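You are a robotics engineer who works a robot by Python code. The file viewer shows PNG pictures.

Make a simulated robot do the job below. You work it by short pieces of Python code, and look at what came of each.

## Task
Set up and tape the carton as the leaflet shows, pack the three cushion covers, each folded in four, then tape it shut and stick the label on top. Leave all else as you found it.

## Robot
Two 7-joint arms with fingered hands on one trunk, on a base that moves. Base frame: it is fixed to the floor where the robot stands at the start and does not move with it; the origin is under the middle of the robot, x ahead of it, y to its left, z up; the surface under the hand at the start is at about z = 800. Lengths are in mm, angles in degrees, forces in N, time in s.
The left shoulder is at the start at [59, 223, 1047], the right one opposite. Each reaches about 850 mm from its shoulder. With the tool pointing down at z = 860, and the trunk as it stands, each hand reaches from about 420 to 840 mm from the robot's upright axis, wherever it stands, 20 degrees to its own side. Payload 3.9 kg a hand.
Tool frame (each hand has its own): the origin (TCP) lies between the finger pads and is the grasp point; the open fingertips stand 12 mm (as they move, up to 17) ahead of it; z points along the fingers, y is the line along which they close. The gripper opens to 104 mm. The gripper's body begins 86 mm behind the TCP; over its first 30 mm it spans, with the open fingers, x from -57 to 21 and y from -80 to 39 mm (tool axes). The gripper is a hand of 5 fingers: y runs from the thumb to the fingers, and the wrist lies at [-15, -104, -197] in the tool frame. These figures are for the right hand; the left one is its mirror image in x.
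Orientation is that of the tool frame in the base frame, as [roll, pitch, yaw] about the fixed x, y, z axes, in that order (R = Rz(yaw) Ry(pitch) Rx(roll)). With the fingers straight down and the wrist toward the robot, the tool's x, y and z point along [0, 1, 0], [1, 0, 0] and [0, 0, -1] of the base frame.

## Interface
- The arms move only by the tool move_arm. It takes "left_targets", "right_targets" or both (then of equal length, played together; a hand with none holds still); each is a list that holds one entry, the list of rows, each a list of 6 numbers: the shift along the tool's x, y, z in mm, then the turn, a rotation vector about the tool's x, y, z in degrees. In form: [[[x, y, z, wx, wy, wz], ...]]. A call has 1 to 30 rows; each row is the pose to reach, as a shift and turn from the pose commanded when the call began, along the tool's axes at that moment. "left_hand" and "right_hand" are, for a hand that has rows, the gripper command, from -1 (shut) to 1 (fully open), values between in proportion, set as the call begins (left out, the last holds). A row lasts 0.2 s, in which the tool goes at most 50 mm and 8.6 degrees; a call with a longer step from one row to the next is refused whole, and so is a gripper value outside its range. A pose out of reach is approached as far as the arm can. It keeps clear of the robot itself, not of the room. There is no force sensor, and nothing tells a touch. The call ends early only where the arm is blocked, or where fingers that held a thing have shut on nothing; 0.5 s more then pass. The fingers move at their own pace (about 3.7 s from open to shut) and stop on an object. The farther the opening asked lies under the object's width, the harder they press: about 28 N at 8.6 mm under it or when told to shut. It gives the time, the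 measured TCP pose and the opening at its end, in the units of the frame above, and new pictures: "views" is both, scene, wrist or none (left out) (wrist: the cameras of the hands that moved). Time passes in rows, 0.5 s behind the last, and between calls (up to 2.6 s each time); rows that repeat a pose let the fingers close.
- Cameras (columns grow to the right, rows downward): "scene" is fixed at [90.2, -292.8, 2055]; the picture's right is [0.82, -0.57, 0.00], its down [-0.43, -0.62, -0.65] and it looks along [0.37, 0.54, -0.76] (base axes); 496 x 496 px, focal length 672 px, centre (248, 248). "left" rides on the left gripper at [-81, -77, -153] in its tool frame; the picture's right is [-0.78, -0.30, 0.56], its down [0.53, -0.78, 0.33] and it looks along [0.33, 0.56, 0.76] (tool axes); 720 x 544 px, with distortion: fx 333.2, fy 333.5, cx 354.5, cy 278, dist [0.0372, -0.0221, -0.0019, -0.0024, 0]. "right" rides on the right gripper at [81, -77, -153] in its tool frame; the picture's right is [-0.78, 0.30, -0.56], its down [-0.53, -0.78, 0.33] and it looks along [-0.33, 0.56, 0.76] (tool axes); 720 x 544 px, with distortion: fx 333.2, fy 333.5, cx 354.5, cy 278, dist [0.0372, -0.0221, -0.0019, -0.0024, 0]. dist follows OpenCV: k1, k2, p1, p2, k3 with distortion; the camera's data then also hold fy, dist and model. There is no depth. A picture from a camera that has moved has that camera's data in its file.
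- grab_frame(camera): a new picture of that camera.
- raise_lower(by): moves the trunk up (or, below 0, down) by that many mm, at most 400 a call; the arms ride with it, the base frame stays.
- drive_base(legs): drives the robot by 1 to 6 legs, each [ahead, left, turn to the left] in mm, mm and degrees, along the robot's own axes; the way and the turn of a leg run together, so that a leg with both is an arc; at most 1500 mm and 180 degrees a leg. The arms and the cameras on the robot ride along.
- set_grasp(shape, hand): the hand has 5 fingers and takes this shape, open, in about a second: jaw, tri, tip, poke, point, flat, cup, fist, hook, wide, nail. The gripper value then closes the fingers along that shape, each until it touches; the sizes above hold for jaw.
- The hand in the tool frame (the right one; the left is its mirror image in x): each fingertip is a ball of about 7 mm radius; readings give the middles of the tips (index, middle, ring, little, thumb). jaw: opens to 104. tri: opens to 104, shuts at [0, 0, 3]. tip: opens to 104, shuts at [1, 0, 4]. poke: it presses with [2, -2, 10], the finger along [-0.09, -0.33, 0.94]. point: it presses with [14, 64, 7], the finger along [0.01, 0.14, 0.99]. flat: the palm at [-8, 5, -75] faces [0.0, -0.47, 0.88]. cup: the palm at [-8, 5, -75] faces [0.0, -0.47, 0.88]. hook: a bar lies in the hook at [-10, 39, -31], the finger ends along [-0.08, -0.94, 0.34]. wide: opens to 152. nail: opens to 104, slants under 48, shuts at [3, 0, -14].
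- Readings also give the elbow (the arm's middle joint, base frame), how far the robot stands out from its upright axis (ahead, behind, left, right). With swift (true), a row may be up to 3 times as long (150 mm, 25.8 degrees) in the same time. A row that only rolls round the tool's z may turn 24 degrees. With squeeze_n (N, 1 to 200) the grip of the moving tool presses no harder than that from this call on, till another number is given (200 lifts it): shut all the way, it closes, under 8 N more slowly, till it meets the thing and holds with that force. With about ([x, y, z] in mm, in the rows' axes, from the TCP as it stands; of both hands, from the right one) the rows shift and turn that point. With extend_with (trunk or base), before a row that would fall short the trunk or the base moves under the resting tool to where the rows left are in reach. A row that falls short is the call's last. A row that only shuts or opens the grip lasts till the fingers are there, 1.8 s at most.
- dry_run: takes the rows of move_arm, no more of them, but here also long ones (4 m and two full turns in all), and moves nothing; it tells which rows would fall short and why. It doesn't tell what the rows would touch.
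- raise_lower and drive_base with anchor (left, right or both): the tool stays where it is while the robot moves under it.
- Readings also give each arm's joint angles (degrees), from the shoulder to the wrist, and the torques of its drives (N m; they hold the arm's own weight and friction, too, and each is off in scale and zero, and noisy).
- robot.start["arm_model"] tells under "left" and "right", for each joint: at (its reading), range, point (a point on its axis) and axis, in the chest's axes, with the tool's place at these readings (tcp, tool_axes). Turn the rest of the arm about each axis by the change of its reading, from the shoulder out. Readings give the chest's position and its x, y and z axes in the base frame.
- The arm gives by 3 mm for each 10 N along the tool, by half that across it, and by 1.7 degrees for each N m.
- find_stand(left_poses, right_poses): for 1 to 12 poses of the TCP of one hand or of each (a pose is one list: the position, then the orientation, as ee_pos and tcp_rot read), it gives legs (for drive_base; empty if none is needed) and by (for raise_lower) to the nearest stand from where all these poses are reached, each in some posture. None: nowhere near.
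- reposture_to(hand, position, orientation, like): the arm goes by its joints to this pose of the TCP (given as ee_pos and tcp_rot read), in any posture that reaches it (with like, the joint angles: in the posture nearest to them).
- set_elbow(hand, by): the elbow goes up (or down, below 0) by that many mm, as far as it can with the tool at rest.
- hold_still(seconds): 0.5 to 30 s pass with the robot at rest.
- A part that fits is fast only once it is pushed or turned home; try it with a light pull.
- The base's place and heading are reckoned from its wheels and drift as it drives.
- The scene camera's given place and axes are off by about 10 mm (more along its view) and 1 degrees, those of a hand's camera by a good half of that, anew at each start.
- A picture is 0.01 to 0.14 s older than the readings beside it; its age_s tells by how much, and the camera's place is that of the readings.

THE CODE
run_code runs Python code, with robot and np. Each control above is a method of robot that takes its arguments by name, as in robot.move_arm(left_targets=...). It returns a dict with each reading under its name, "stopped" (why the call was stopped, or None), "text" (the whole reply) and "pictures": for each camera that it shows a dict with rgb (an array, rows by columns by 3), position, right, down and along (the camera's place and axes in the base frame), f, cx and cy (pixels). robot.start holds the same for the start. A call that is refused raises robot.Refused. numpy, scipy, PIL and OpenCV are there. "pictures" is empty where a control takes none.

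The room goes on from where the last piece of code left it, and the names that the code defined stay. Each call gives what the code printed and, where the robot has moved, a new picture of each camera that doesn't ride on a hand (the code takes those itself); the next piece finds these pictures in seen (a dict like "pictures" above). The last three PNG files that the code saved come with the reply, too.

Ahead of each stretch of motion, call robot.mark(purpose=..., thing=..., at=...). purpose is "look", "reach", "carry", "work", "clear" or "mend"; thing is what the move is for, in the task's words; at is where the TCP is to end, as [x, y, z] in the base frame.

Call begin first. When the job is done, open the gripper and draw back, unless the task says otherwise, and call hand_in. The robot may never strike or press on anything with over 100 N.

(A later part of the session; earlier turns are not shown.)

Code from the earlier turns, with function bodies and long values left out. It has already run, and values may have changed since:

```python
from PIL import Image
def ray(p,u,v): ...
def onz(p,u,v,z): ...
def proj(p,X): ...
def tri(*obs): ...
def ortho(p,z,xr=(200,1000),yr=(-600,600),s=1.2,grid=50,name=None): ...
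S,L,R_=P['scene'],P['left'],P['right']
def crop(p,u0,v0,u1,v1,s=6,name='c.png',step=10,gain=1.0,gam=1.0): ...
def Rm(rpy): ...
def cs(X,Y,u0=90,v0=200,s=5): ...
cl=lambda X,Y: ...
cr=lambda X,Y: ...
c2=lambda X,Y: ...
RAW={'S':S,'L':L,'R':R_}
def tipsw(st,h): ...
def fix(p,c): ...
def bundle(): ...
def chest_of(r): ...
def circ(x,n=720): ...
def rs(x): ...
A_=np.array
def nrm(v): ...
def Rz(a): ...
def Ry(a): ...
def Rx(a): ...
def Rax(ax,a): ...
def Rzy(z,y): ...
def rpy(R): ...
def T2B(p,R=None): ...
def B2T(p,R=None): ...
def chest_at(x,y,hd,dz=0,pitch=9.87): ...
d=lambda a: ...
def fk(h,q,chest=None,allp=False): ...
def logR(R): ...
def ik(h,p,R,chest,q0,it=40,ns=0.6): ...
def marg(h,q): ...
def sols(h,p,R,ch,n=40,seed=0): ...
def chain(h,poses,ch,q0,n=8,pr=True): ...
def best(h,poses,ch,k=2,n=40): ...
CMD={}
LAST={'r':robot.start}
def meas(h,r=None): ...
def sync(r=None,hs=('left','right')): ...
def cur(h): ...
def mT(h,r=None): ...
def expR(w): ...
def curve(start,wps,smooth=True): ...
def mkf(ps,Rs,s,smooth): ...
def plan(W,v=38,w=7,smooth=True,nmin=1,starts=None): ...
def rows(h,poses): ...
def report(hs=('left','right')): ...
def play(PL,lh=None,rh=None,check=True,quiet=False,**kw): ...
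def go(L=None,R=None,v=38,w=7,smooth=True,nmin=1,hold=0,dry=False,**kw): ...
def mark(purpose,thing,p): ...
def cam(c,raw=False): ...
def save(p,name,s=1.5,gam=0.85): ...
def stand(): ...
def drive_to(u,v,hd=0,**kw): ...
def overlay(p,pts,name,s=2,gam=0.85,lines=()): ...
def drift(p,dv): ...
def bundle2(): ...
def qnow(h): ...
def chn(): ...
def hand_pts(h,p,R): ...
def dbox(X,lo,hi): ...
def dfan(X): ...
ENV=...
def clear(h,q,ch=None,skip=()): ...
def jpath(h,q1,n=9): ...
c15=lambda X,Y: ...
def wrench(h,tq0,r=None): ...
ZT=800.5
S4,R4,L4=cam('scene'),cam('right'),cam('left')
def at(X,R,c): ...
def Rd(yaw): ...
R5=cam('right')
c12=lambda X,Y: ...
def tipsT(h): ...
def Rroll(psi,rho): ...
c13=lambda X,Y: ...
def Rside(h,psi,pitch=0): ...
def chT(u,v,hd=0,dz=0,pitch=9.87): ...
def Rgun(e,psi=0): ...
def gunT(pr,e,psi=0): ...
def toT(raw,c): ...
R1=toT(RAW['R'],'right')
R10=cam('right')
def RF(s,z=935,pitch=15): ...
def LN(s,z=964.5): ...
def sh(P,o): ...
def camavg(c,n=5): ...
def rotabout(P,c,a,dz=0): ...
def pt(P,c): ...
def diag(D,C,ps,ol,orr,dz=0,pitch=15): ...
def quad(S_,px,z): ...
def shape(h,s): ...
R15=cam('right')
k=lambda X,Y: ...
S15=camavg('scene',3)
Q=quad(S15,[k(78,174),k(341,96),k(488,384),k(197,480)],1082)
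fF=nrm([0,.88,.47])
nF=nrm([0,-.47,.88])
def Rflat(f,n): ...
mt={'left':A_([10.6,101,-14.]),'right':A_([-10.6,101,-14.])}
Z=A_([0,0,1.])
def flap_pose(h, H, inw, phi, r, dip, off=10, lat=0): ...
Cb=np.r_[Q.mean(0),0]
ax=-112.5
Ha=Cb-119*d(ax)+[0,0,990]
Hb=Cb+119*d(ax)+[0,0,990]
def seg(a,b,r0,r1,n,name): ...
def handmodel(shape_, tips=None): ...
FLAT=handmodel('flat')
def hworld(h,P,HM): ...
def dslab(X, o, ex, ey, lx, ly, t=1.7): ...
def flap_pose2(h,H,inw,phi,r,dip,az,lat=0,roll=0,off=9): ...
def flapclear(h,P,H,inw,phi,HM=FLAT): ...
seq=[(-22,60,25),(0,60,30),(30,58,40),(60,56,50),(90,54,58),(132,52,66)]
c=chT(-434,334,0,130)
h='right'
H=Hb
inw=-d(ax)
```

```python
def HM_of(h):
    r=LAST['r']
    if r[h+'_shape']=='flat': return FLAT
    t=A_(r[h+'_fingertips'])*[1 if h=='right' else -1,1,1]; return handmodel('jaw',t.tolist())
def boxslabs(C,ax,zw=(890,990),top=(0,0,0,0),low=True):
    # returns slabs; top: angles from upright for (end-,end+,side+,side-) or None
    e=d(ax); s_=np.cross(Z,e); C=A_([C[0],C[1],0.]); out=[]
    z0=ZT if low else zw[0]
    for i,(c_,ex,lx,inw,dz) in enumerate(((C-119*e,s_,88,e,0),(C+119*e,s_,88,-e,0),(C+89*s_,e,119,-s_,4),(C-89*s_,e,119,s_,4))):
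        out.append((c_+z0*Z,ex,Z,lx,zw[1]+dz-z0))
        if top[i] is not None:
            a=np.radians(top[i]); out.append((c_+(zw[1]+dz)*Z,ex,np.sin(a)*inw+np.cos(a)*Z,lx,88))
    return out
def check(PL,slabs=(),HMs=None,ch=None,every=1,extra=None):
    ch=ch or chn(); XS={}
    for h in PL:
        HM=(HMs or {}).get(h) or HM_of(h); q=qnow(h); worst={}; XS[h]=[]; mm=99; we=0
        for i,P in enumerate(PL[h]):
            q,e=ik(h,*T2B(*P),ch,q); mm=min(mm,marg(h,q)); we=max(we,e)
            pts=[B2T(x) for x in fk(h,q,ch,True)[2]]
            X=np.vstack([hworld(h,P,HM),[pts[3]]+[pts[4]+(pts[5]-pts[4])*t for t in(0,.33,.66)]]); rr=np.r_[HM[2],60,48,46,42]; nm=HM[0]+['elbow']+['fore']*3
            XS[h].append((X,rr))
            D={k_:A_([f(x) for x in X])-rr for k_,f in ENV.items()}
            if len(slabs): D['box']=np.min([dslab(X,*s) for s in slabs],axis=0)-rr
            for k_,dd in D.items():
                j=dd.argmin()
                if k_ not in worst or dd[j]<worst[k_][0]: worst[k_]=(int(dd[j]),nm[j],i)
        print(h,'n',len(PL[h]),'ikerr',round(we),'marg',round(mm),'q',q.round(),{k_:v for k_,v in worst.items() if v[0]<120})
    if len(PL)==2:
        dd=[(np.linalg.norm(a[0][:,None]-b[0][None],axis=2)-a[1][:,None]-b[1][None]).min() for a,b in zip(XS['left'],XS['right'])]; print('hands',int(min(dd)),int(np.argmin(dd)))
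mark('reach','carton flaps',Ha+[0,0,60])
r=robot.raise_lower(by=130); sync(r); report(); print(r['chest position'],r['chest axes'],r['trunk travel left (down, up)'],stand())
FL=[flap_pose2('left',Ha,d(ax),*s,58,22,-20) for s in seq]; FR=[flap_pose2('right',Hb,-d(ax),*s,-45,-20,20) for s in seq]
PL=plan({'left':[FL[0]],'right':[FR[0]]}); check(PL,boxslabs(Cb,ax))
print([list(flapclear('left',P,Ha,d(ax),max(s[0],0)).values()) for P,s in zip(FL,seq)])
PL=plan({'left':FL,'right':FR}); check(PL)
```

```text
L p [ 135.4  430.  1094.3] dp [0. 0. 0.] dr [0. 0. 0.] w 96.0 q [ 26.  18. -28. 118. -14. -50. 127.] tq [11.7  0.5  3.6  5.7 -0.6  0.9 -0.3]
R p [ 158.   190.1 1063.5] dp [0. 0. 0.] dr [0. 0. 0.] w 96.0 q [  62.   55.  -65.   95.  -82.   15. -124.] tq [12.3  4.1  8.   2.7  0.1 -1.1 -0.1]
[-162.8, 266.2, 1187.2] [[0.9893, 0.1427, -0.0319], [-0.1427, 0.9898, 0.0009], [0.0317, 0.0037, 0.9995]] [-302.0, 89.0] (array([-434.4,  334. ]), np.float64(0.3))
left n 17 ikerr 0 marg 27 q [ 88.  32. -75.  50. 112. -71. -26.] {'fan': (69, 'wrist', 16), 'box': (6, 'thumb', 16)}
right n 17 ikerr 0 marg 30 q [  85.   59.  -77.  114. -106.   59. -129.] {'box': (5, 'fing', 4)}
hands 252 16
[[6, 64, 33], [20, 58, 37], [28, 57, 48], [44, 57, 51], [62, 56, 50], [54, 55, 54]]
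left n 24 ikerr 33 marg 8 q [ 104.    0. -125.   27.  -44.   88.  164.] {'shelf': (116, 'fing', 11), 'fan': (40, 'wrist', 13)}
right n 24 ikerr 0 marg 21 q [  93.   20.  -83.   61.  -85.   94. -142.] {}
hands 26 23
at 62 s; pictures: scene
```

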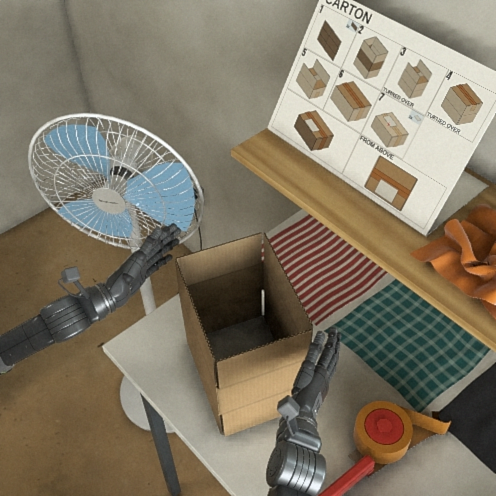

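```python
seq=[(-30,62,28),(0,60,33),(30,58,42),(60,56,50),(90,54,57),(132,52,62)]
for azs,roll in (((72,70,68,66,62,58),-28),):
    FL=[flap_pose2('left',Ha,d(ax),*s,a,20,roll) for s,a in zip(seq,azs)]; FR=[flap_pose2('right',Hb,-d(ax),*s,-45,-18,20) for s in seq]
    print([list(flapclear('left',P,Ha,d(ax),max(s[0],0)).values()) for P,s in zip(FL,seq)])
    def mid(h,P,o,t=.5):
        c=cur(h); return ((1-t)*c[0]+t*P[0]+o,expR(logR(P[1]@c[1].T)*t)@c[1])
    AL=[mid('left',FL[0],A_([0,10,0])),FL[0]]; AR=[mid('right',FR[0],-22*d(68)),FR[0]]
    PL=plan({'left':AL,'right':AR}); check(PL,boxslabs(Cb,ax))
    PL=plan({'left':AL+FL[1:],'right':AR+FR[1:]}); check(PL)
    go(L=AL+FL[1:],R=AR+FR[1:],dry=True)
```

```text
[[10, 69, 37], [32, 60, 49], [36, 59, 53], [49, 59, 53], [66, 59, 54], [49, 59, 48]]
left n 15 ikerr 0 marg 26 q [ 84.  36. -70.  65. 100. -67.   4.] {'fan': (102, 'fing', 10), 'box': (10, 'thumb', 14)}
right n 15 ikerr 0 marg 31 q [  84.   59.  -74.  113. -103.   63. -131.] {'box': (18, 'fing', 14)}
hands 254 14
left n 21 ikerr 12 marg 3 q [ 95.  -6. -85.   5.  98. -97. -18.] {'fan': (101, 'fing', 11)}
right n 21 ikerr 0 marg 26 q [  93.   24.  -84.   69.  -86.   89. -139.] {}
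hands 47 19
21 rows: left hand would fall short: row 21 (row 21: the arm is stretched; short by 19.0 mm and 3.0 degrees; the last pose is in reach with the trunk moved by -100.0 mm; with extend_with the robot looks for a place from which the rows are in reach)
left fingertips at the last pose, as now bent (base frame): [[510.0, 392.0, 979.0], [523.0, 409.0, 965.0], [527.0, 432.0, 968.0], [528.0, 461.0, 986.0], [487.0, 382.0, 1026.0]]
right fingertips at the last pose, as now bent (base frame): [[473.0, 287.0, 977.0], [482.0, 268.0, 964.0], [484.0, 244.0, 969.0], [474.0, 217.0, 987.0], [449.0, 305.0, 1023.0]]
at 62 s; pictures: scene
```

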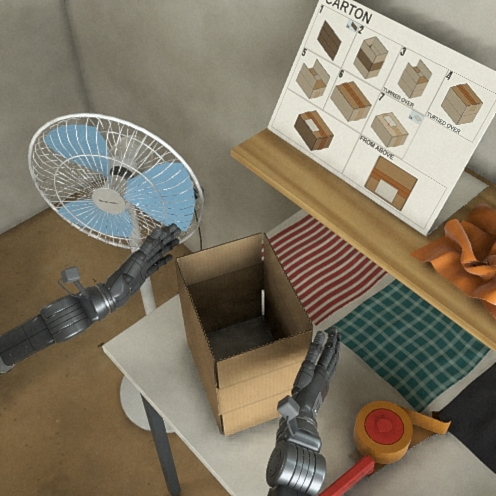

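```python
drive_to(-379,336)
AL=[mid('left',FL[0],A_([0,10,0])),FL[0]]; AR=[mid('right',FR[0],-22*d(68)),FR[0]]
PL=plan({'left':AL,'right':AR}); check(PL,boxslabs(Cb,ax))
PL=plan({'left':AL+FL[1:],'right':AR+FR[1:]}); check(PL)
go(L=AL+FL[1:],R=AR+FR[1:],dry=True)
go(L=AL,R=AR)
R16=cam('right'); L16=cam('left')
def boxlines(C,ax,z):
    e=d(ax); s_=np.cross(Z,e); C=A_([C[0],C[1],z]); return [C+a*120*e+b*90*s_ for a,b in((1,1),(1,-1),(-1,-1),(-1,1),(1,1))]
overlay(R16,{},'a.png',1,lines=[boxlines(Cb,ax,1080),boxlines(Cb,ax,990)]); overlay(L16,{},'b.png',1,lines=[boxlines(Cb,ax,1080),boxlines(Cb,ax,990)]);
```

```text
stand (array([-379.6,  334.8]), np.float64(0.4)) None
left n 15 ikerr 0 marg 26 q [ 80.  45. -67.  83.  97. -66.  14.] {'shelf': (111, 'fing', 6), 'fan': (93, 'fing', 8), 'box': (10, 'thumb', 14)}
right n 15 ikerr 0 marg 19 q [  82.   65.  -72.  125. -105.   64. -125.] {'shelf': (93, 'fing', 0), 'box': (18, 'fing', 14)}
hands 254 14
left n 21 ikerr 0 marg 20 q [ 93.  15. -83.  50.  98. -95.   6.] {'shelf': (111, 'fing', 6), 'fan': (92, 'fing', 9)}
right n 21 ikerr 0 marg 18 q [  92.   31.  -83.   86.  -86.   89. -129.] {'shelf': (93, 'fing', 0)}
hands 47 19
21 rows: every row is in reach
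left fingertips at the last pose, as now bent (base frame): [[509.0, 391.0, 979.0], [521.0, 408.0, 965.0], [526.0, 431.0, 968.0], [527.0, 460.0, 986.0], [485.0, 381.0, 1026.0]]
right fingertips at the last pose, as now bent (base frame): [[471.0, 287.0, 977.0], [481.0, 268.0, 964.0], [482.0, 244.0, 969.0], [473.0, 217.0, 987.0], [447.0, 305.0, 1023.0]]
L p [ 170.6  492.8 1036.2] dp [-1.1 -0.2  0.6] dr [ 0.1 -0.1  0. ] w 96.0 q [ 81.  45. -68.  84.  97. -65.  15.] tq [15.9  0.7  7.3  1.1  0.2  0.9 -0.1]
R p [  42.9  159.  1032.1] dp [-1.2 -0.6  0.7] dr [-0.1 -0.  -0.3] w 96.0 q [  80.   66.  -70.  125. -105.   65. -126.] tq [ 9.4  1.9  7.5 -0.6 -0.1 -0.9 -0.1]
at 68 s; pictures: scene, a.png, b.png
```

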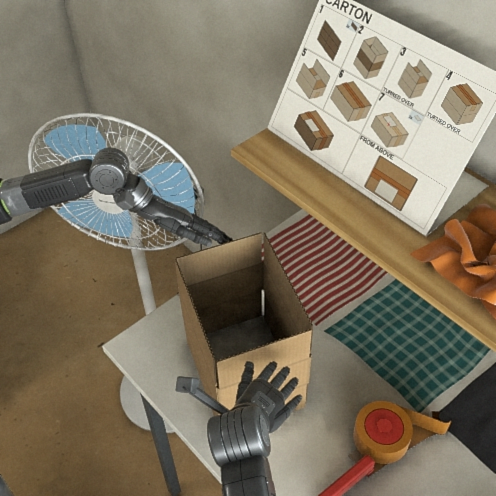

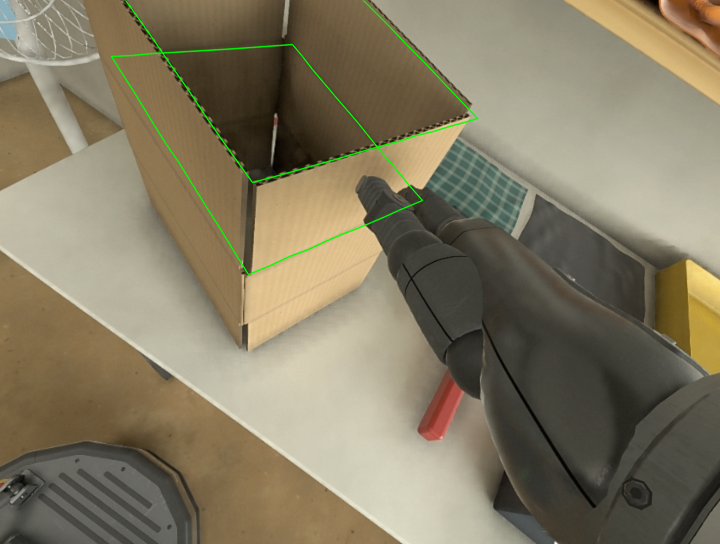

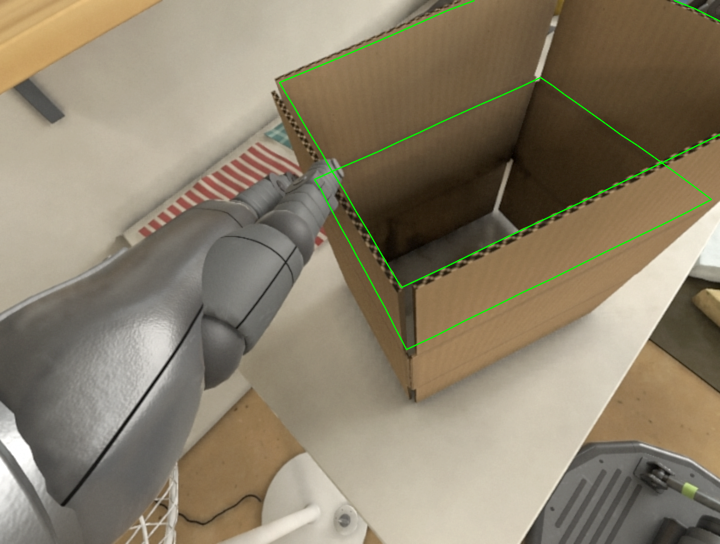

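```python
def flapangle(h,P,H,inw,HM=FLAT,half=87,ln=88):
    X=hworld(h,P,HM)-H; s_=np.cross(Z,inw); a=X@inw; b=X@Z; r=np.hypot(a,b); ok=(abs(X@s_)<half+3)&(r<ln+3)&(r>HM[2]+2)
    if not ok.any(): return None
    ang=np.degrees(np.arctan2(a,b)+np.arcsin(np.clip((HM[2]+1.7)/r,0,1))); ang[~ok]=-999; j=ang.argmax(); return round(ang[j]),round(r[j]),HM[0][j]
print([flapangle('left',P,Ha,d(ax)) for P in FL]); print([flapangle('right',P,Hb,-d(ax)) for P in FR])
mark('work','carton short flaps',FL[-1][0])
go(L=FL[1:],R=FR[1:],v=20,w=4,hold=1)
R16=cam('right'); L16=cam('left'); save(R16,'a.png',1); save(L16,'b.png',1)
```

```text
[(-12, 70, 'fing'), (12, 77, 'fing'), (34, 81, 'fing'), (59, 57, 'fing'), (90, 55, 'fing'), (154, 32, 'fing')]
[(-16, 69, 'fing'), (9, 75, 'fing'), (33, 78, 'fing'), (60, 57, 'fing'), (90, 55, 'fing'), (151, 32, 'fing')]
L p [ 158.2  423.  1017.3] dp [-0.8 -3.6  5.1] dr [-0.6 -1.6 -0.5] w 0.0 q [ 92.  15. -81.  51.  97. -94.   7.] tq [15.1  1.4  3.2 -0.8 -0.6 -0.6  0.1]
R p [  86.7  241.5 1013.7] dp [-0.7  0.1  3.7] dr [-0.2 -1.  -0. ] w 0.0 q [  89.   31.  -78.   87.  -89.   92. -129.] tq [12.6  0.6  5.   0.7  0.2  0.4 -0.1]
at 72 s; pictures: scene, a.png, b.png
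```

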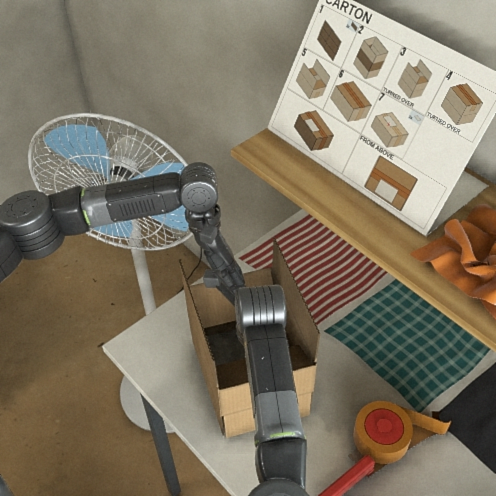

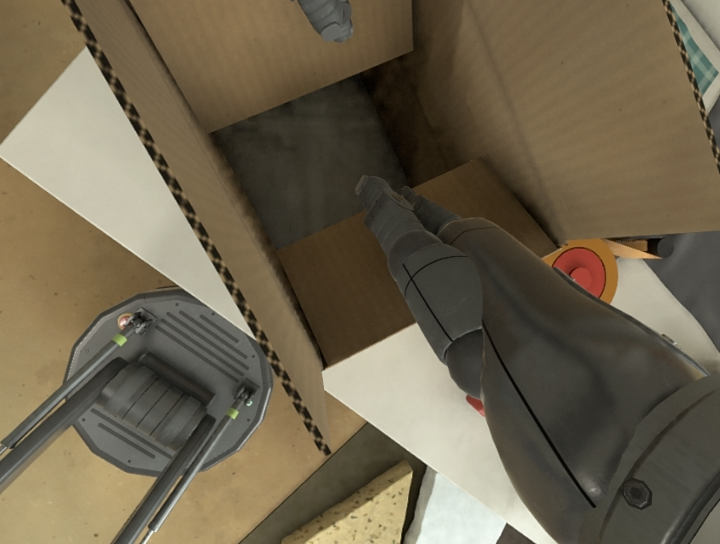

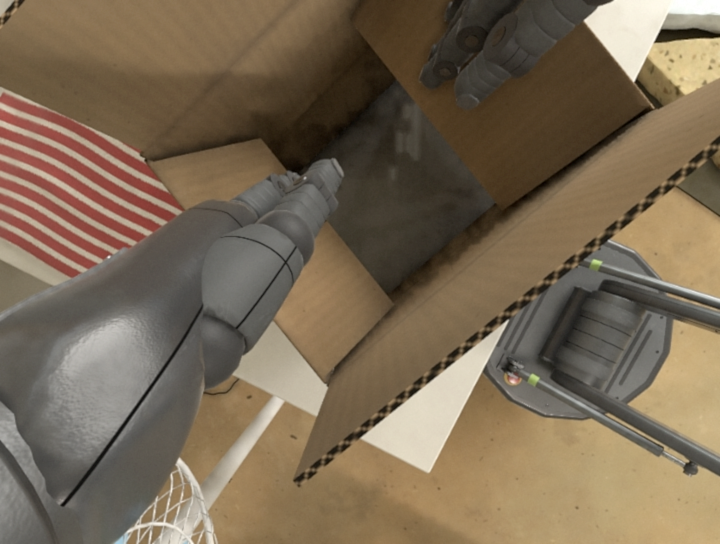

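```python
UL=[sh(FL[-1],[0,0,45]+8*d(68)),sh(flap_pose2('left',Ha,d(ax),0,45,48,66,20,-25),A_([0,0,10])),flap_pose2('left',Ha,d(ax),-55,75,28,78,0,-40)]
UR=[sh(FR[-1],[0,0,45]-8*d(68)),sh(flap_pose2('right',Hb,-d(ax),0,45,48,-45,-18,20),A_([0,0,10])),flap_pose2('right',Hb,-d(ax),-55,75,28,-50,-40,35)]
PL=plan({'left':UL,'right':UR}); check(PL,boxslabs(Cb,ax,top=(None,None,0,0)))
mark('clear','carton short flaps',UL[-1][0])
go(L=UL,R=UR,v=30,w=6)
S17=camavg('scene',2); R17=cam('right'); L17=cam('left'); save(R17,'a.png',1); save(L17,'b.png',1); crop(S17,150,200,350,470,3,'c.png',gam=.8)
```

```text
left n 10 ikerr 0 marg 16 q [ 80.  52. -71.  88. 102. -58.  26.] {'fan': (89, 'palm', 9), 'box': (4, 'fing', 0)}
right n 10 ikerr 0 marg 20 q [  81.   71.  -76.  123. -103.   54. -115.] {'box': (6, 'fing', 0)}
hands 55 0
L p [ 157.8  505.7 1031.1] dp [-1.3 -0.4  1.2] dr [-0.  -0.1 -0.1] w 0.0 q [ 78.  51. -68.  88. 100. -60.  27.] tq [14.6  2.   7.9  0.8  0.3  0.8 -0.2]
R p [  52.1  147.3 1027.2] dp [-1.8 -0.4  0.8] dr [ 0.1 -0.1 -0. ] w 0.0 q [  76.   71.  -69.  124. -103.   56. -116.] tq [ 8.7  2.3  7.8  0.3 -0.  -0.7 -0.2]
at 75 s; pictures: scene, a.png, b.png, c.png
```

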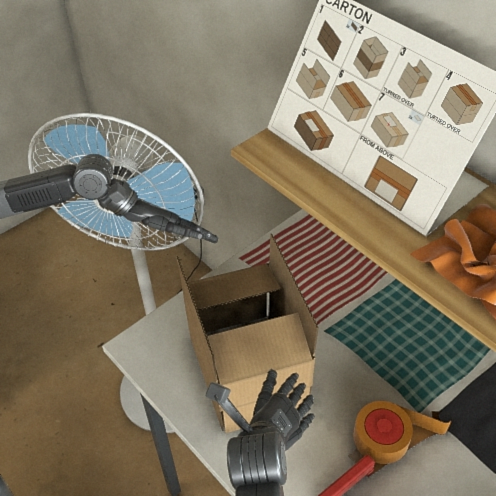

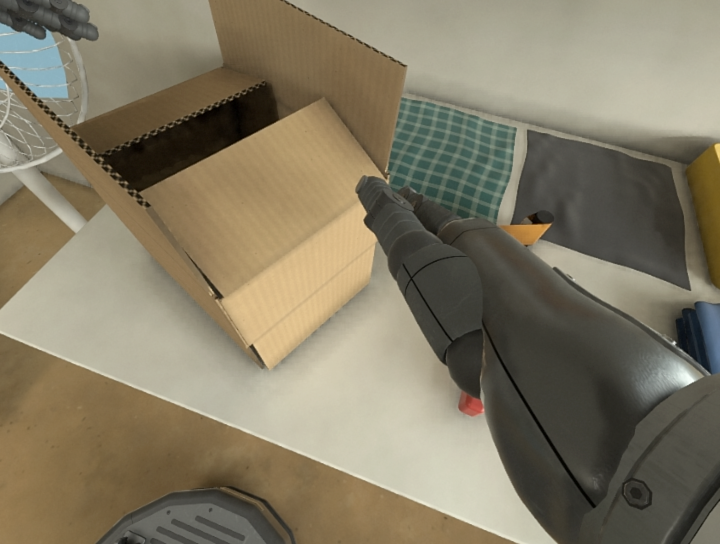

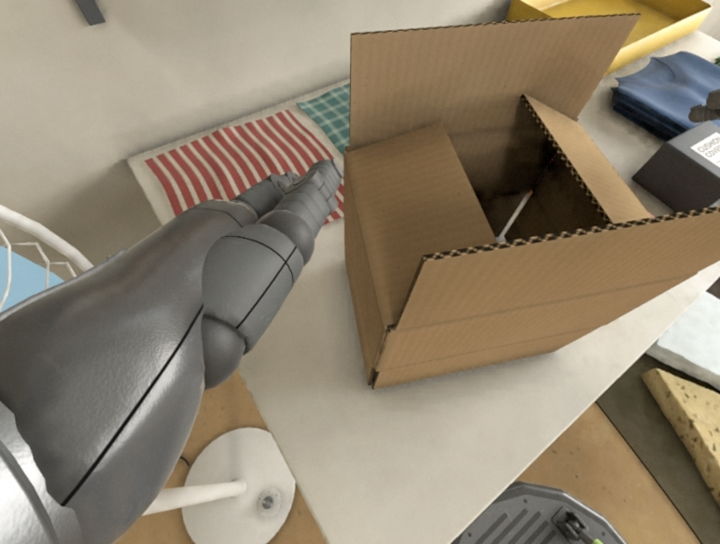

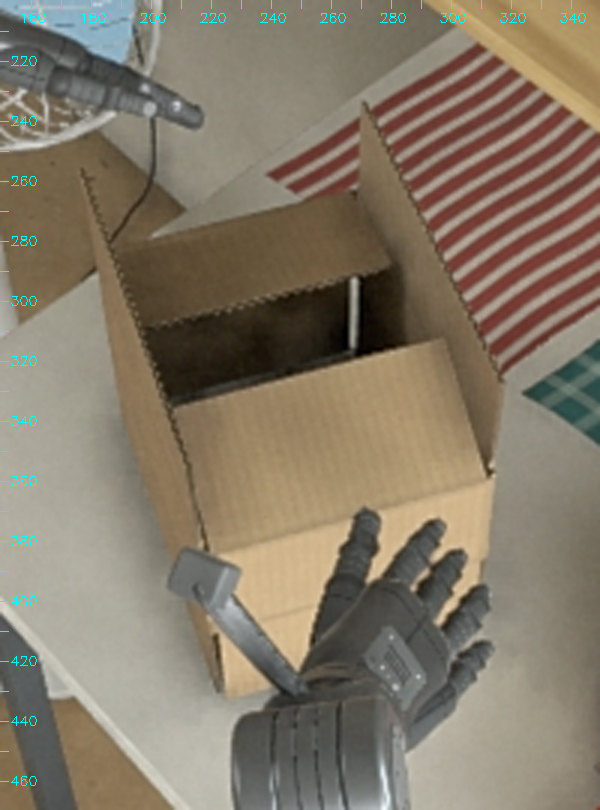

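```python
k=lambda X,Y:cs(X,Y,150,200,3)
pts={'a_tip':[(S17,*k(392,267)),(R17,268,84),(L17,443,122)],'b_tip':[(S17,*k(443,340)),(R17,324,98),(L17,523,96)],
'h_fl':[(S17,*k(357,192)),(R17,224,66),(L17,346,152)],'h_fr':[(S17,*k(488,478)),(R17,387,180)],'h_nr':[(S17,*k(208,555)),(R17,222,297)],'h_nl':[(S17,*k(110,246)),(L17,392,328)],
'Al':[(S17,*k(363,102)),(L17,352,34)],'Ar':[(S17,*k(504,379)),(R17,406,66),(L17,641,14)],'Bl':[(S17,*k(81,171)),(L17,423,258)],'foot_nr':[(S17,*k(218,690)),(R17,263,367)]}
X={}
for n,o in pts.items(): X[n],e=tri(*o); print(n,X[n],e)
for t,h_ in(('a_tip','h_fl'),('b_tip','h_fr')): v=X[t]-X[h_]; print(np.linalg.norm(v),np.degrees(np.arctan2(np.hypot(v[0],v[1]),v[2])))
print('during',tri((R16,473,158),(L16,354,28)),tri((R16,413,50),(L16,262,139)),tri((R16,211,131),(L16,393,303)),tri((R16,277,250),(L16,497,206)),tri((R16,325,368),(L16,651,108)))
```

```text
a_tip [ 283.3  316.2 1012.5] [1.0, 1.0, 0.4]
b_tip [ 259.4  246.5 1027.1] [2.1, 2.6, 1.3]
h_fl [323.8 394.3 989.5] [2.7, 3.0, 1.5]
h_fr [228.6 173.  986.7] [1.3, 1.3]
h_nr [  42.5  211.6 1061.4] [0.5, 0.5]
h_nl [163.  467.5 992. ] [4.9, 4.9]
Al [ 325.5  387.9 1082.5] [0.8, 0.8]
Ar [ 234.5  174.3 1083.2] [1.8, 1.6, 1.4]
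Bl [ 155.1  467.  1080.7] [0.4, 0.4]
foot_nr [ 73.3 261.6 780.7] [0.4, 0.4]
90.93327223849367 75.34887636270376
89.34791547652351 63.11732697031102
during (array([245.1, 241.5, 953.7]), [1.2, 1.2]) (array([292.4, 328.7, 920.7]), [2.1, 2.1]) (array([137.8, 404.6, 921. ]), [1.8, 1.8]) (array([101.7, 309.8, 949. ]), [1.1, 1.1]) (array([ 62.9, 241. , 992.6]), [0.6, 0.6])
at 75 s; pictures: none, as the robot has not moved
```

```python
def cropat(p,X,half=40,s=6,gam=0.55):
    u,v=proj(p,X)[0]; u0=int(np.clip(u-half,0,p['rgb'].shape[1]-2*half)); v0=int(np.clip(v-half,0,p['rgb'].shape[0]-2*half))
    return crop(p,u0,v0,u0+2*half,v0+2*half,s,None,gam=gam),(u0,v0)
ims=[];
for n,p in (('R1',R1),('R5',R5),('R10',R10),('R15',R15),('R16',R16),('R17',R17)):
    im,o=cropat(p,[388,-22,845],36,7); ims.append(im); print(n,o,p['position'].round())
Image.fromarray(np.vstack([np.hstack(ims[:3]),np.hstack(ims[3:])])).save('a.png')
```

```text
R1 (359, 148) [  44.  147. 1114.]
R5 (605, 172) [ 133.  349. 1004.]
R10 (557, 206) [ 151.  -55. 1095.]
R15 (631, 64) [  64.   80. 1052.]
R16 (614, 204) [ 108.  295. 1194.]
R17 (496, 183) [  -9.  135. 1207.]
at 75 s; pictures: a.png
```

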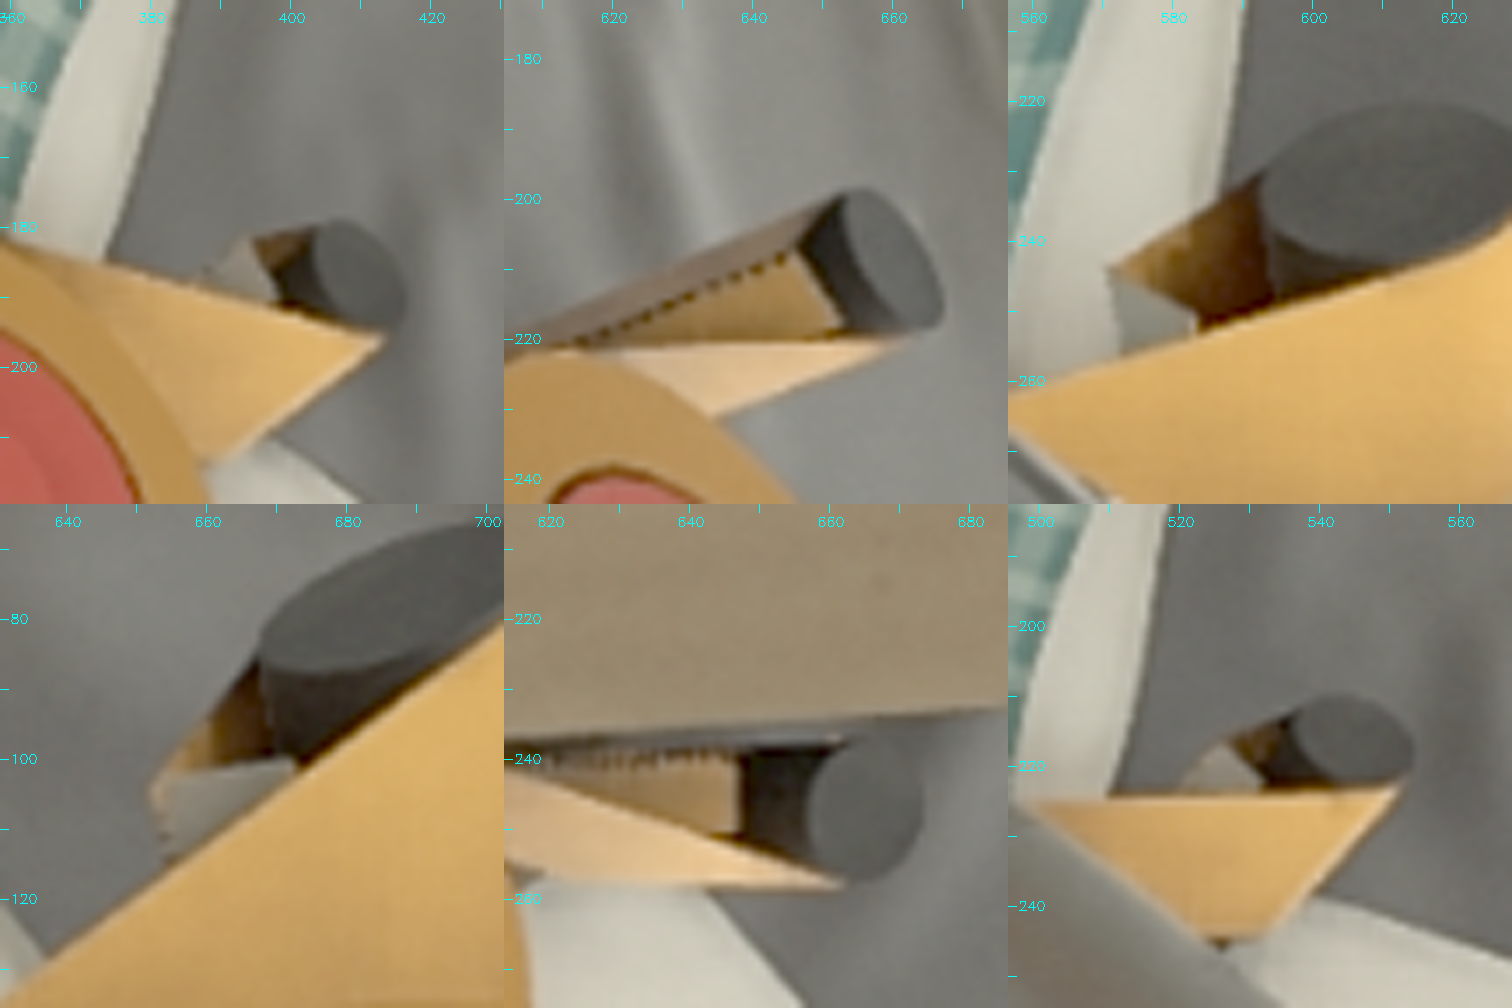

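```python
R1=toT(RAW['R'],'right'); R5=toT(R5['raw'],'right')
print('roller',tri((R1,409.5,187.5),(R5,660,208.5),(R10,612.5,231.5),(R17,545,216.5),(R16,665,247)))
print('tooth',tri((R1,394.5,181.5),(R5,646,207),(R10,571,244),(R17,526,216.5),(R16,647,239.5),(R15,652,103)))
print('rear',tri((R5,653,218),(R10,583.5,250),(R15,672,100),(R16,647,251)))
a=ortho(R10,853,xr=(340,420),yr=(-60,30),s=7,grid=10); b=ortho(R15,853,xr=(340,420),yr=(-60,30),s=7,grid=10)
Image.fromarray((255*(np.hstack([a,b])/255.)**.6).astype(np.uint8)).save('a.png')
a=ortho(R1,853,xr=(50,420),yr=(-70,110),s=2.5,grid=20); b=ortho(S,853,xr=(50,420),yr=(-70,110),s=2.5,grid=20) if 0 else ortho(S4,853,xr=(50,420),yr=(-70,110),s=2.5,grid=20); c=ortho(R1,840,xr=(50,420),yr=(-70,110),s=2.5,grid=20)
Image.fromarray(np.hstack([a,b,c])).save('b.png')
```

```text
roller (array([388. , -35.2, 855. ]), [2.3, 0.4, 0.7, 1.6, 1.3])
tooth (array([378.1,  -9.1, 855.2]), [2.9, 0.5, 0.7, 1.3, 1.2, 0.4])
rear (array([369. , -18. , 855.1]), [0.6, 1.4, 0.8, 1.2])
at 75 s; pictures: a.png, b.png
```

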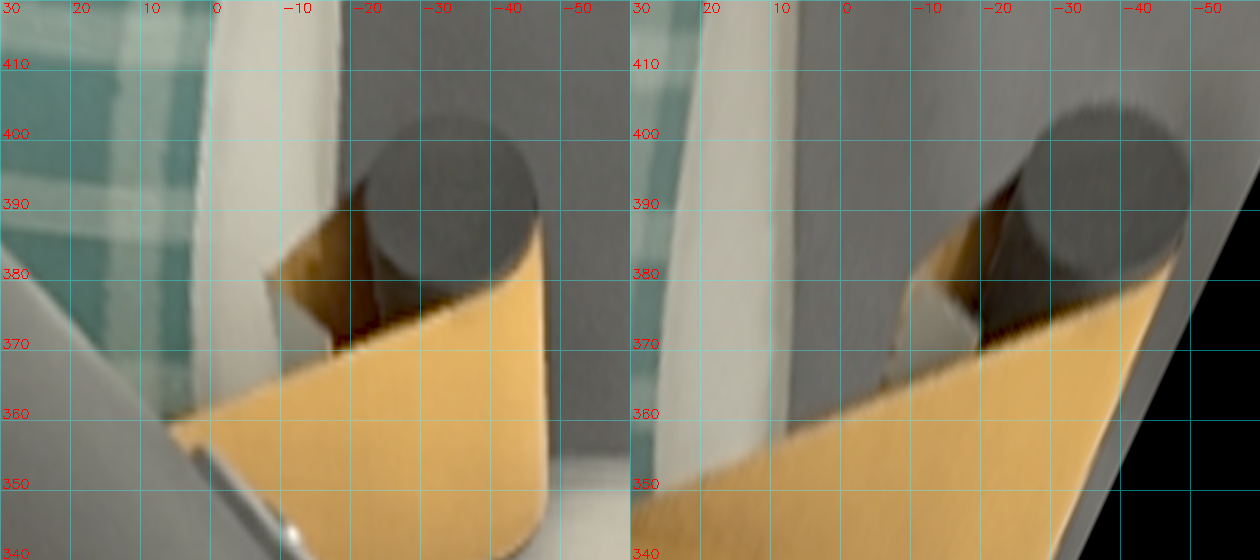

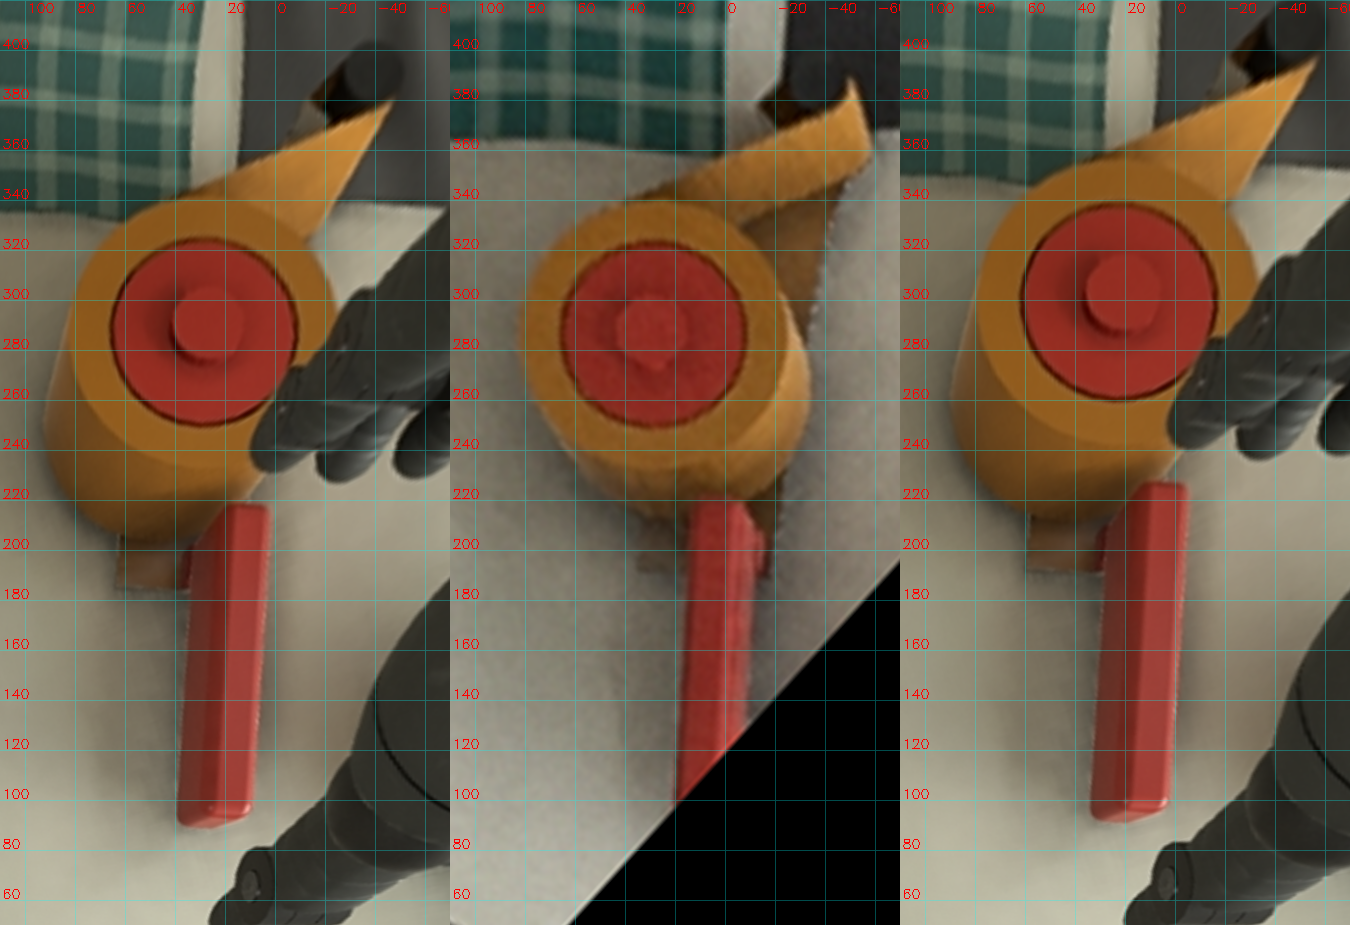

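```python
def boxdist(h,P,slabs,HM):
    X=hworld(h,P,HM); dd=np.min([dslab(X,*s) for s in slabs],axis=0)-HM[2]; j=dd.argmin(); return dd[j],HM[0][j],X[j]
def touch(h,P,n,slabs,HM,gap=0,back=80):
    # slide pose P along n (from behind) till it is gap from slabs
    s=-back
    for i in range(60):
        dd=boxdist(h,sh(P,s*n),slabs,HM)[0]-max(gap,0.2)
        if dd<0.1: break
        s+=dd*0.9
    return sh(P,(s-min(gap,0))*n)
def dirv(az,dip): return np.cos(np.radians(dip))*d(az)-np.sin(np.radians(dip))*Z
C0,a0=A_([193.5,319,0]),-113.3; C1,a1=A_([148,300,0]),-166
def rot_poses(t,gap=0):
    C=C0+(C1-C0)*t; a=a0+(a1-a0)*t; sl=boxslabs(C,a,top=(75,63,0,0)); nB=d(a+90)
    az=-32-25*t; f=dirv(az,18); PLp=at(C-89*nB-70*d(a)+955*Z,Rflat(f,Rax(f,-15)@-Z),mt['left'])
    nr=137-25*t; F=C+89*nB+119*d(a); PRp=at(F+950*Z,Rflat(dirv(nr-90,30),d(nr)),[-11,55-25*t,-40-13*t])
    return touch('left',PLp,nB,sl,FLAT,gap),touch('right',PRp,d(nr),sl,FLAT,gap),sl
RP=[rot_poses(0,22)]+[rot_poses(t) for t in np.linspace(0,1,6)]
for l,r_,sl in RP: print(l[0].round(),boxdist('left',l,sl,FLAT)[1:],r_[0].round(),boxdist('right',r_,sl,FLAT)[1:])
qs=best('right',[T2B(*p[1]) for p in RP],chn(),2,30)
chain('left',[T2B(*p[0]) for p in RP],chn(),qnow('left'));
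def jcheck(h,q1,slabs=(),n=13):
    q0=qnow(h); HM=HM_of(h)
    for t in np.linspace(0,1,n):
        q=q0+(q1-q0)*t; P=B2T(*fk(h,q,chn())); X=hworld(h,P,HM)
        o={k_:int((A_([f(x) for x in X])-HM[2]).min()) for k_,f in ENV.items()}
        if len(slabs): o['box']=int(boxdist(h,P,slabs,HM)[0])
        print(P[0].round(),{k_:v for k_,v in o.items() if v<100})
jcheck('right',qs[0],RP[0][2])
```

```text
[ 16. 460. 928.] ('fing', array([111.33, 430.94, 955.51])) [189. 183. 974.] ('fing', array([247.38, 150.72, 903.4 ]))
[ 36. 451. 928.] ('fing', array([131.33, 422.32, 955.51])) [172. 199. 974.] ('fing', array([234.25, 166.71, 928.5 ]))
[ 50. 465. 928.] ('fing', array([142.2 , 428.19, 955.51])) [143. 198. 972.] ('fing', array([198.46, 160.56, 900.58]))
[ 66. 475. 928.] ('fing', array([154.51, 430.23, 955.51])) [113. 203. 969.] ('fing', array([165.03, 160.79, 897.77]))
[ 83. 481. 928.] ('fing', array([167.52, 428.24, 955.51])) [ 87. 209. 966.] ('fing', array([158.93, 182.77, 901.65]))
[101. 482. 928.] ('fing', array([180.49, 422.18, 955.51])) [ 63. 217. 963.] ('fing', array([149.57, 192.66, 912.39]))
[118. 479. 928.] ('fing', array([171.66, 406.87, 967.05])) [ 42. 225. 960.] ('fing', array([126.47, 193.65, 909.57]))
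-- 0 21
right [189. 183. 974.] err 0.0 marg 47 q [ 56.  37. -44.  63. 113. -68.  32.] elb [-132.  -76. 1039.] wr [ 166.  -24. 1054.]
right [172. 199. 974.] err 0.0 marg 47 q [ 52.  38. -41.  70. 110. -66.  36.] elb [-144.  -80. 1026.] wr [ 149.   -9. 1054.]
right [143. 198. 972.] err 0.0 marg 50 q [ 44.  43. -38.  84. 106. -59.  45.] elb [-182. -106. 1013.] wr [ 102.   -7. 1051.]
right [113. 203. 969.] err 0.0 marg 48 q [ 37.  48. -36.  96. 100. -51.  55.] elb [-216. -128. 1009.] wr [  54.    2. 1048.]
right [ 87. 209. 966.] err 0.0 marg 37 q [ 31.  53. -36. 107.  93. -43.  66.] elb [-245. -145. 1012.] wr [  11.   14. 1045.]
right [ 63. 217. 963.] err 0.0 marg 28 q [ 26.  56. -36. 116.  80. -36.  80.] elb [-267. -158. 1017.] wr [ -30.   29. 1043.]
right [ 42. 225. 960.] err 0.0 marg 21 q [ 19.  57. -33. 123.  63. -35.  97.] elb [-287. -160. 1011.] wr [ -66.   47. 1040.]
-- 0 21
right [189. 183. 974.] err 0.0 marg 23 q [  56.   37.  -43.   63.  -68.   68. -148.] elb [-132.  -75. 1037.] wr [ 166.  -24. 1054.]
right [172. 199. 974.] err 0.0 marg 25 q [  52.   37.  -40.   70.  -71.   67. -144.] elb [-144.  -78. 1024.] wr [ 149.   -9. 1054.]
right [143. 198. 972.] err 0.0 marg 30 q [  44.   43.  -37.   84.  -75.   59. -135.] elb [-182. -104. 1011.] wr [ 102.   -7. 1051.]
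right [113. 203. 969.] err 0.0 marg 38 q [  36.   48.  -35.   96.  -80.   51. -125.] elb [-217. -127. 1007.] wr [  54.    2. 1048.]
right [ 87. 209. 966.] err 0.0 marg 37 q [  31.   53.  -36.  107.  -87.   43. -114.] elb [-245. -145. 1012.] wr [  11.   14. 1045.]
right [ 63. 217. 963.] err 0.0 marg 28 q [  26.   57.  -37.  116. -100.   36. -100.] elb [-266. -159. 1020.] wr [ -30.   29. 1043.]
right [ 42. 225. 960.] err 0.0 marg 21 q [  20.   58.  -35.  123. -117.   34.  -82.] elb [-285. -162. 1015.] wr [ -66.   46. 1040.]
left [ 16. 460. 928.] err 0.0 marg 13 q [ 62.  64. -76. 131.  46. -46.  55.] elb [-221.  840. 1112.] wr [ -78.  573. 1096.]
left [ 36. 451. 928.] err 0.0 marg 14 q [ 63.  60. -76. 127.  48. -47.  54.] elb [-205.  830. 1105.] wr [ -58.  565. 1096.]
left [ 50. 465. 928.] err 0.0 marg 18 q [ 65.  62. -77. 122.  59. -41.  39.] elb [-208.  834. 1114.] wr [ -34.  587. 1096.]
left [ 66. 475. 928.] err 0.0 marg 23 q [ 67.  61. -77. 115.  72. -39.  23.] elb [-204.  833. 1118.] wr [  -7.  603. 1096.]
left [ 83. 481. 928.] err 0.0 marg 29 q [ 68.  59. -76. 109.  85. -40.   8.] elb [-194.  826. 1116.] wr [  22.  615. 1096.]
left [101. 482. 928.] err 0.0 marg 36 q [ 67.  56. -74. 102.  94. -43.  -6.] elb [-180.  815. 1109.] wr [  52.  621. 1096.]
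left [118. 479. 928.] err 0.0 marg 43 q [ 67.  52. -71.  94. 100. -48. -16.] elb [-164.  800. 1100.] wr [  81.  622. 1096.]
[  51.  146. 1027.] {'box': 69}
[  57.  199. 1074.] {'box': 46}
[  83.  224. 1137.] {'box': 52}
[ 130.  215. 1197.] {'box': 55}
[ 189.  177. 1233.] {'box': 61}
[ 250.  123. 1233.] {'box': 73}
[ 298.   71. 1193.] {'shelf': 83, 'box': 76}
[ 324.   37. 1126.] {'shelf': 41, 'box': 80}
[ 324.   32. 1050.] {'shelf': 14, 'box': 81}
[302.  55. 985.] {'shelf': 54, 'box': 74}
[265.  98. 947.] {'box': 61}
[224. 146. 945.] {'gun': 54, 'box': 44}
[189. 183. 974.] {'table': 95, 'gun': 69, 'box': 22}
at 75 s; pictures: none, as the robot has not moved
```

```python
def rot_poses(t,gap=0):
    C=C0+(C1-C0)*t; a=a0+(a1-a0)*t; sl=boxslabs(C,a,top=(75,63,0,0)); nB=d(a+90)
    az=-32-25*t; f=dirv(az,18); PLp=at(C-89*nB-65*d(a)+955*Z,Rflat(f,Rax(f,-15)@-Z),mt['left'])
    nr=137-27*t; F=C+89*nB+119*d(a); PRp=at(F+955*Z,Rflat(dirv(nr-90,30),d(nr)+0.12*Z),[-11,55-25*t,-40-13*t])
    return touch('left',PLp,nB,sl,FLAT,gap),touch('right',PRp,d(nr),sl,FLAT,gap),sl
RP=[rot_poses(0,22)]+[rot_poses(t) for t in np.linspace(0,1,6)]
print([ (boxdist('right',r_,sl,FLAT)[1],boxdist('right',r_,sl,FLAT)[2].round()) for l,r_,sl in RP])
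AL=[mid('left',RP[0][0],A_([-45,30,0])),RP[0][0]]; AR=[mid('right',RP[0][1],A_([15,-50,0])),RP[0][1]]
check(plan({'left':AL,'right':AR}),RP[0][2])
WL=AL+[p[0] for p in RP[1:]]; WR=AR+[p[1] for p in RP[1:]]
check(plan({'left':WL,'right':WR})); go(L=WL,R=WR,dry=True);
```

```text
[('fing', array([247., 151., 908.])), ('fing', array([230., 167., 908.])), ('fing', array([198., 160., 905.])), ('fing', array([165., 161., 903.])), ('fing', array([133., 165., 900.])), ('fing', array([132., 185., 904.])), ('fing', array([107., 189., 901.]))]
left n 9 ikerr 0 marg 13 q [ 61.  63. -75. 131.  45. -47.  56.] {'fan': (98, 'fing', 0), 'box': (4, 'thumb', 1)}
right n 9 ikerr 0 marg 23 q [  62.   41.  -58.   62.  -52.   62. -148.] {'table': (100, 'fing', 8), 'gun': (63, 'fing', 6), 'box': (22, 'fing', 8)}
hands 281 8
left n 14 ikerr 0 marg 14 q [ 71.  53. -78.  95. 103. -44. -16.] {'fan': (98, 'fing', 0)}
right n 14 ikerr 0 marg 19 q [  42.   67.  -64.  125. -139.   20.  -47.] {'table': (86, 'fing', 13), 'gun': (60, 'fing', 7)}
hands 207 13
14 rows: every row is in reach
left fingertips at the last pose, as now bent (base frame): [[443.0, 423.0, 971.0], [463.0, 432.0, 958.0], [475.0, 453.0, 960.0], [474.0, 486.0, 963.0], [396.0, 437.0, 993.0]]
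right fingertips at the last pose, as now bent (base frame): [[437.0, 201.0, 939.0], [430.0, 208.0, 915.0], [415.0, 195.0, 900.0], [385.0, 184.0, 894.0], [415.0, 186.0, 987.0]]
at 75 s; pictures: scene
```

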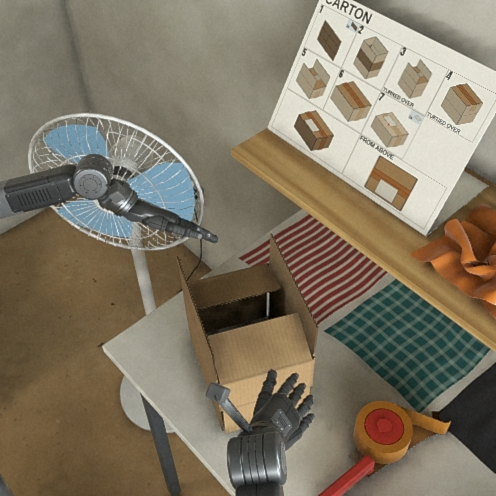

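```python
AL=[mid('left',RP[0][0],A_([-25,45,10]),0.2),mid('left',RP[0][0],A_([-45,35,0]),.6),RP[0][0]]; AR=[mid('right',RP[0][1],A_([5,-25,0]),.2),mid('right',RP[0][1],A_([15,-50,0]),.6),RP[0][1]]
check(plan({'left':AL,'right':AR}),RP[0][2])
mark('reach','carton',RP[0][0][0])
go(L=AL,R=AR,v=32,w=6)
mark('carry','carton',RP[-1][0][0])
go(L=[p[0] for p in RP[1:]],R=[p[1] for p in RP[1:]],v=18,w=4)
S18=camavg('scene',2); R18=cam('right'); L18=cam('left'); save(L18,'b.png',1); crop(S18,130,200,350,470,3,'c.png',gam=.8)
```

```text
left n 9 ikerr 0 marg 13 q [ 61.  63. -75. 131.  45. -47.  55.] {'fan': (85, 'fing', 0), 'box': (22, 'fing', 8)}
right n 9 ikerr 0 marg 23 q [  62.   41.  -59.   62.  -52.   62. -148.] {'table': (100, 'fing', 8), 'gun': (62, 'fing', 6), 'box': (22, 'fing', 8)}
hands 281 8
L p [ 12.7 454.4 928.6] dp [-1.5 -0.6  0.6] dr [-0.3 -0.2 -0.1] w 0.0 q [ 61.  63. -75. 132.  45. -48.  56.] tq [ 9.9  3.   6.6  1.9 -0.4  0.8 -0.1]
R p [193.9 182.  986.1] dp [-1.6  0.3  1.3] dr [ 0.2 -0.2 -0.1] w 0.0 q [  64.   42.  -62.   63.  -49.   60. -149.] tq [13.7  2.9  6.6  3.1  0.7 -0.3 -0.2]
L p [111.8 477.1 928.9] dp [-1.7 -0.6  0.9] dr [-0.1 -0.1  0.1] w 0.0 q [ 70.  53. -76.  96. 102. -45. -15.] tq [14.1  2.7  7.6  2.1  0.3  1.  -0. ]
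R p [ 44.4 226.3 971.4] dp [-2.  -1.   0.7] dr [-0.2  0.  -0.2] w 0.0 q [  43.   68.  -65.  126. -140.   20.  -45.] tq [ 8.2  4.6  6.6  2.6 -0.  -1.1 -0.2]
at 80 s; pictures: scene, b.png, c.png
```

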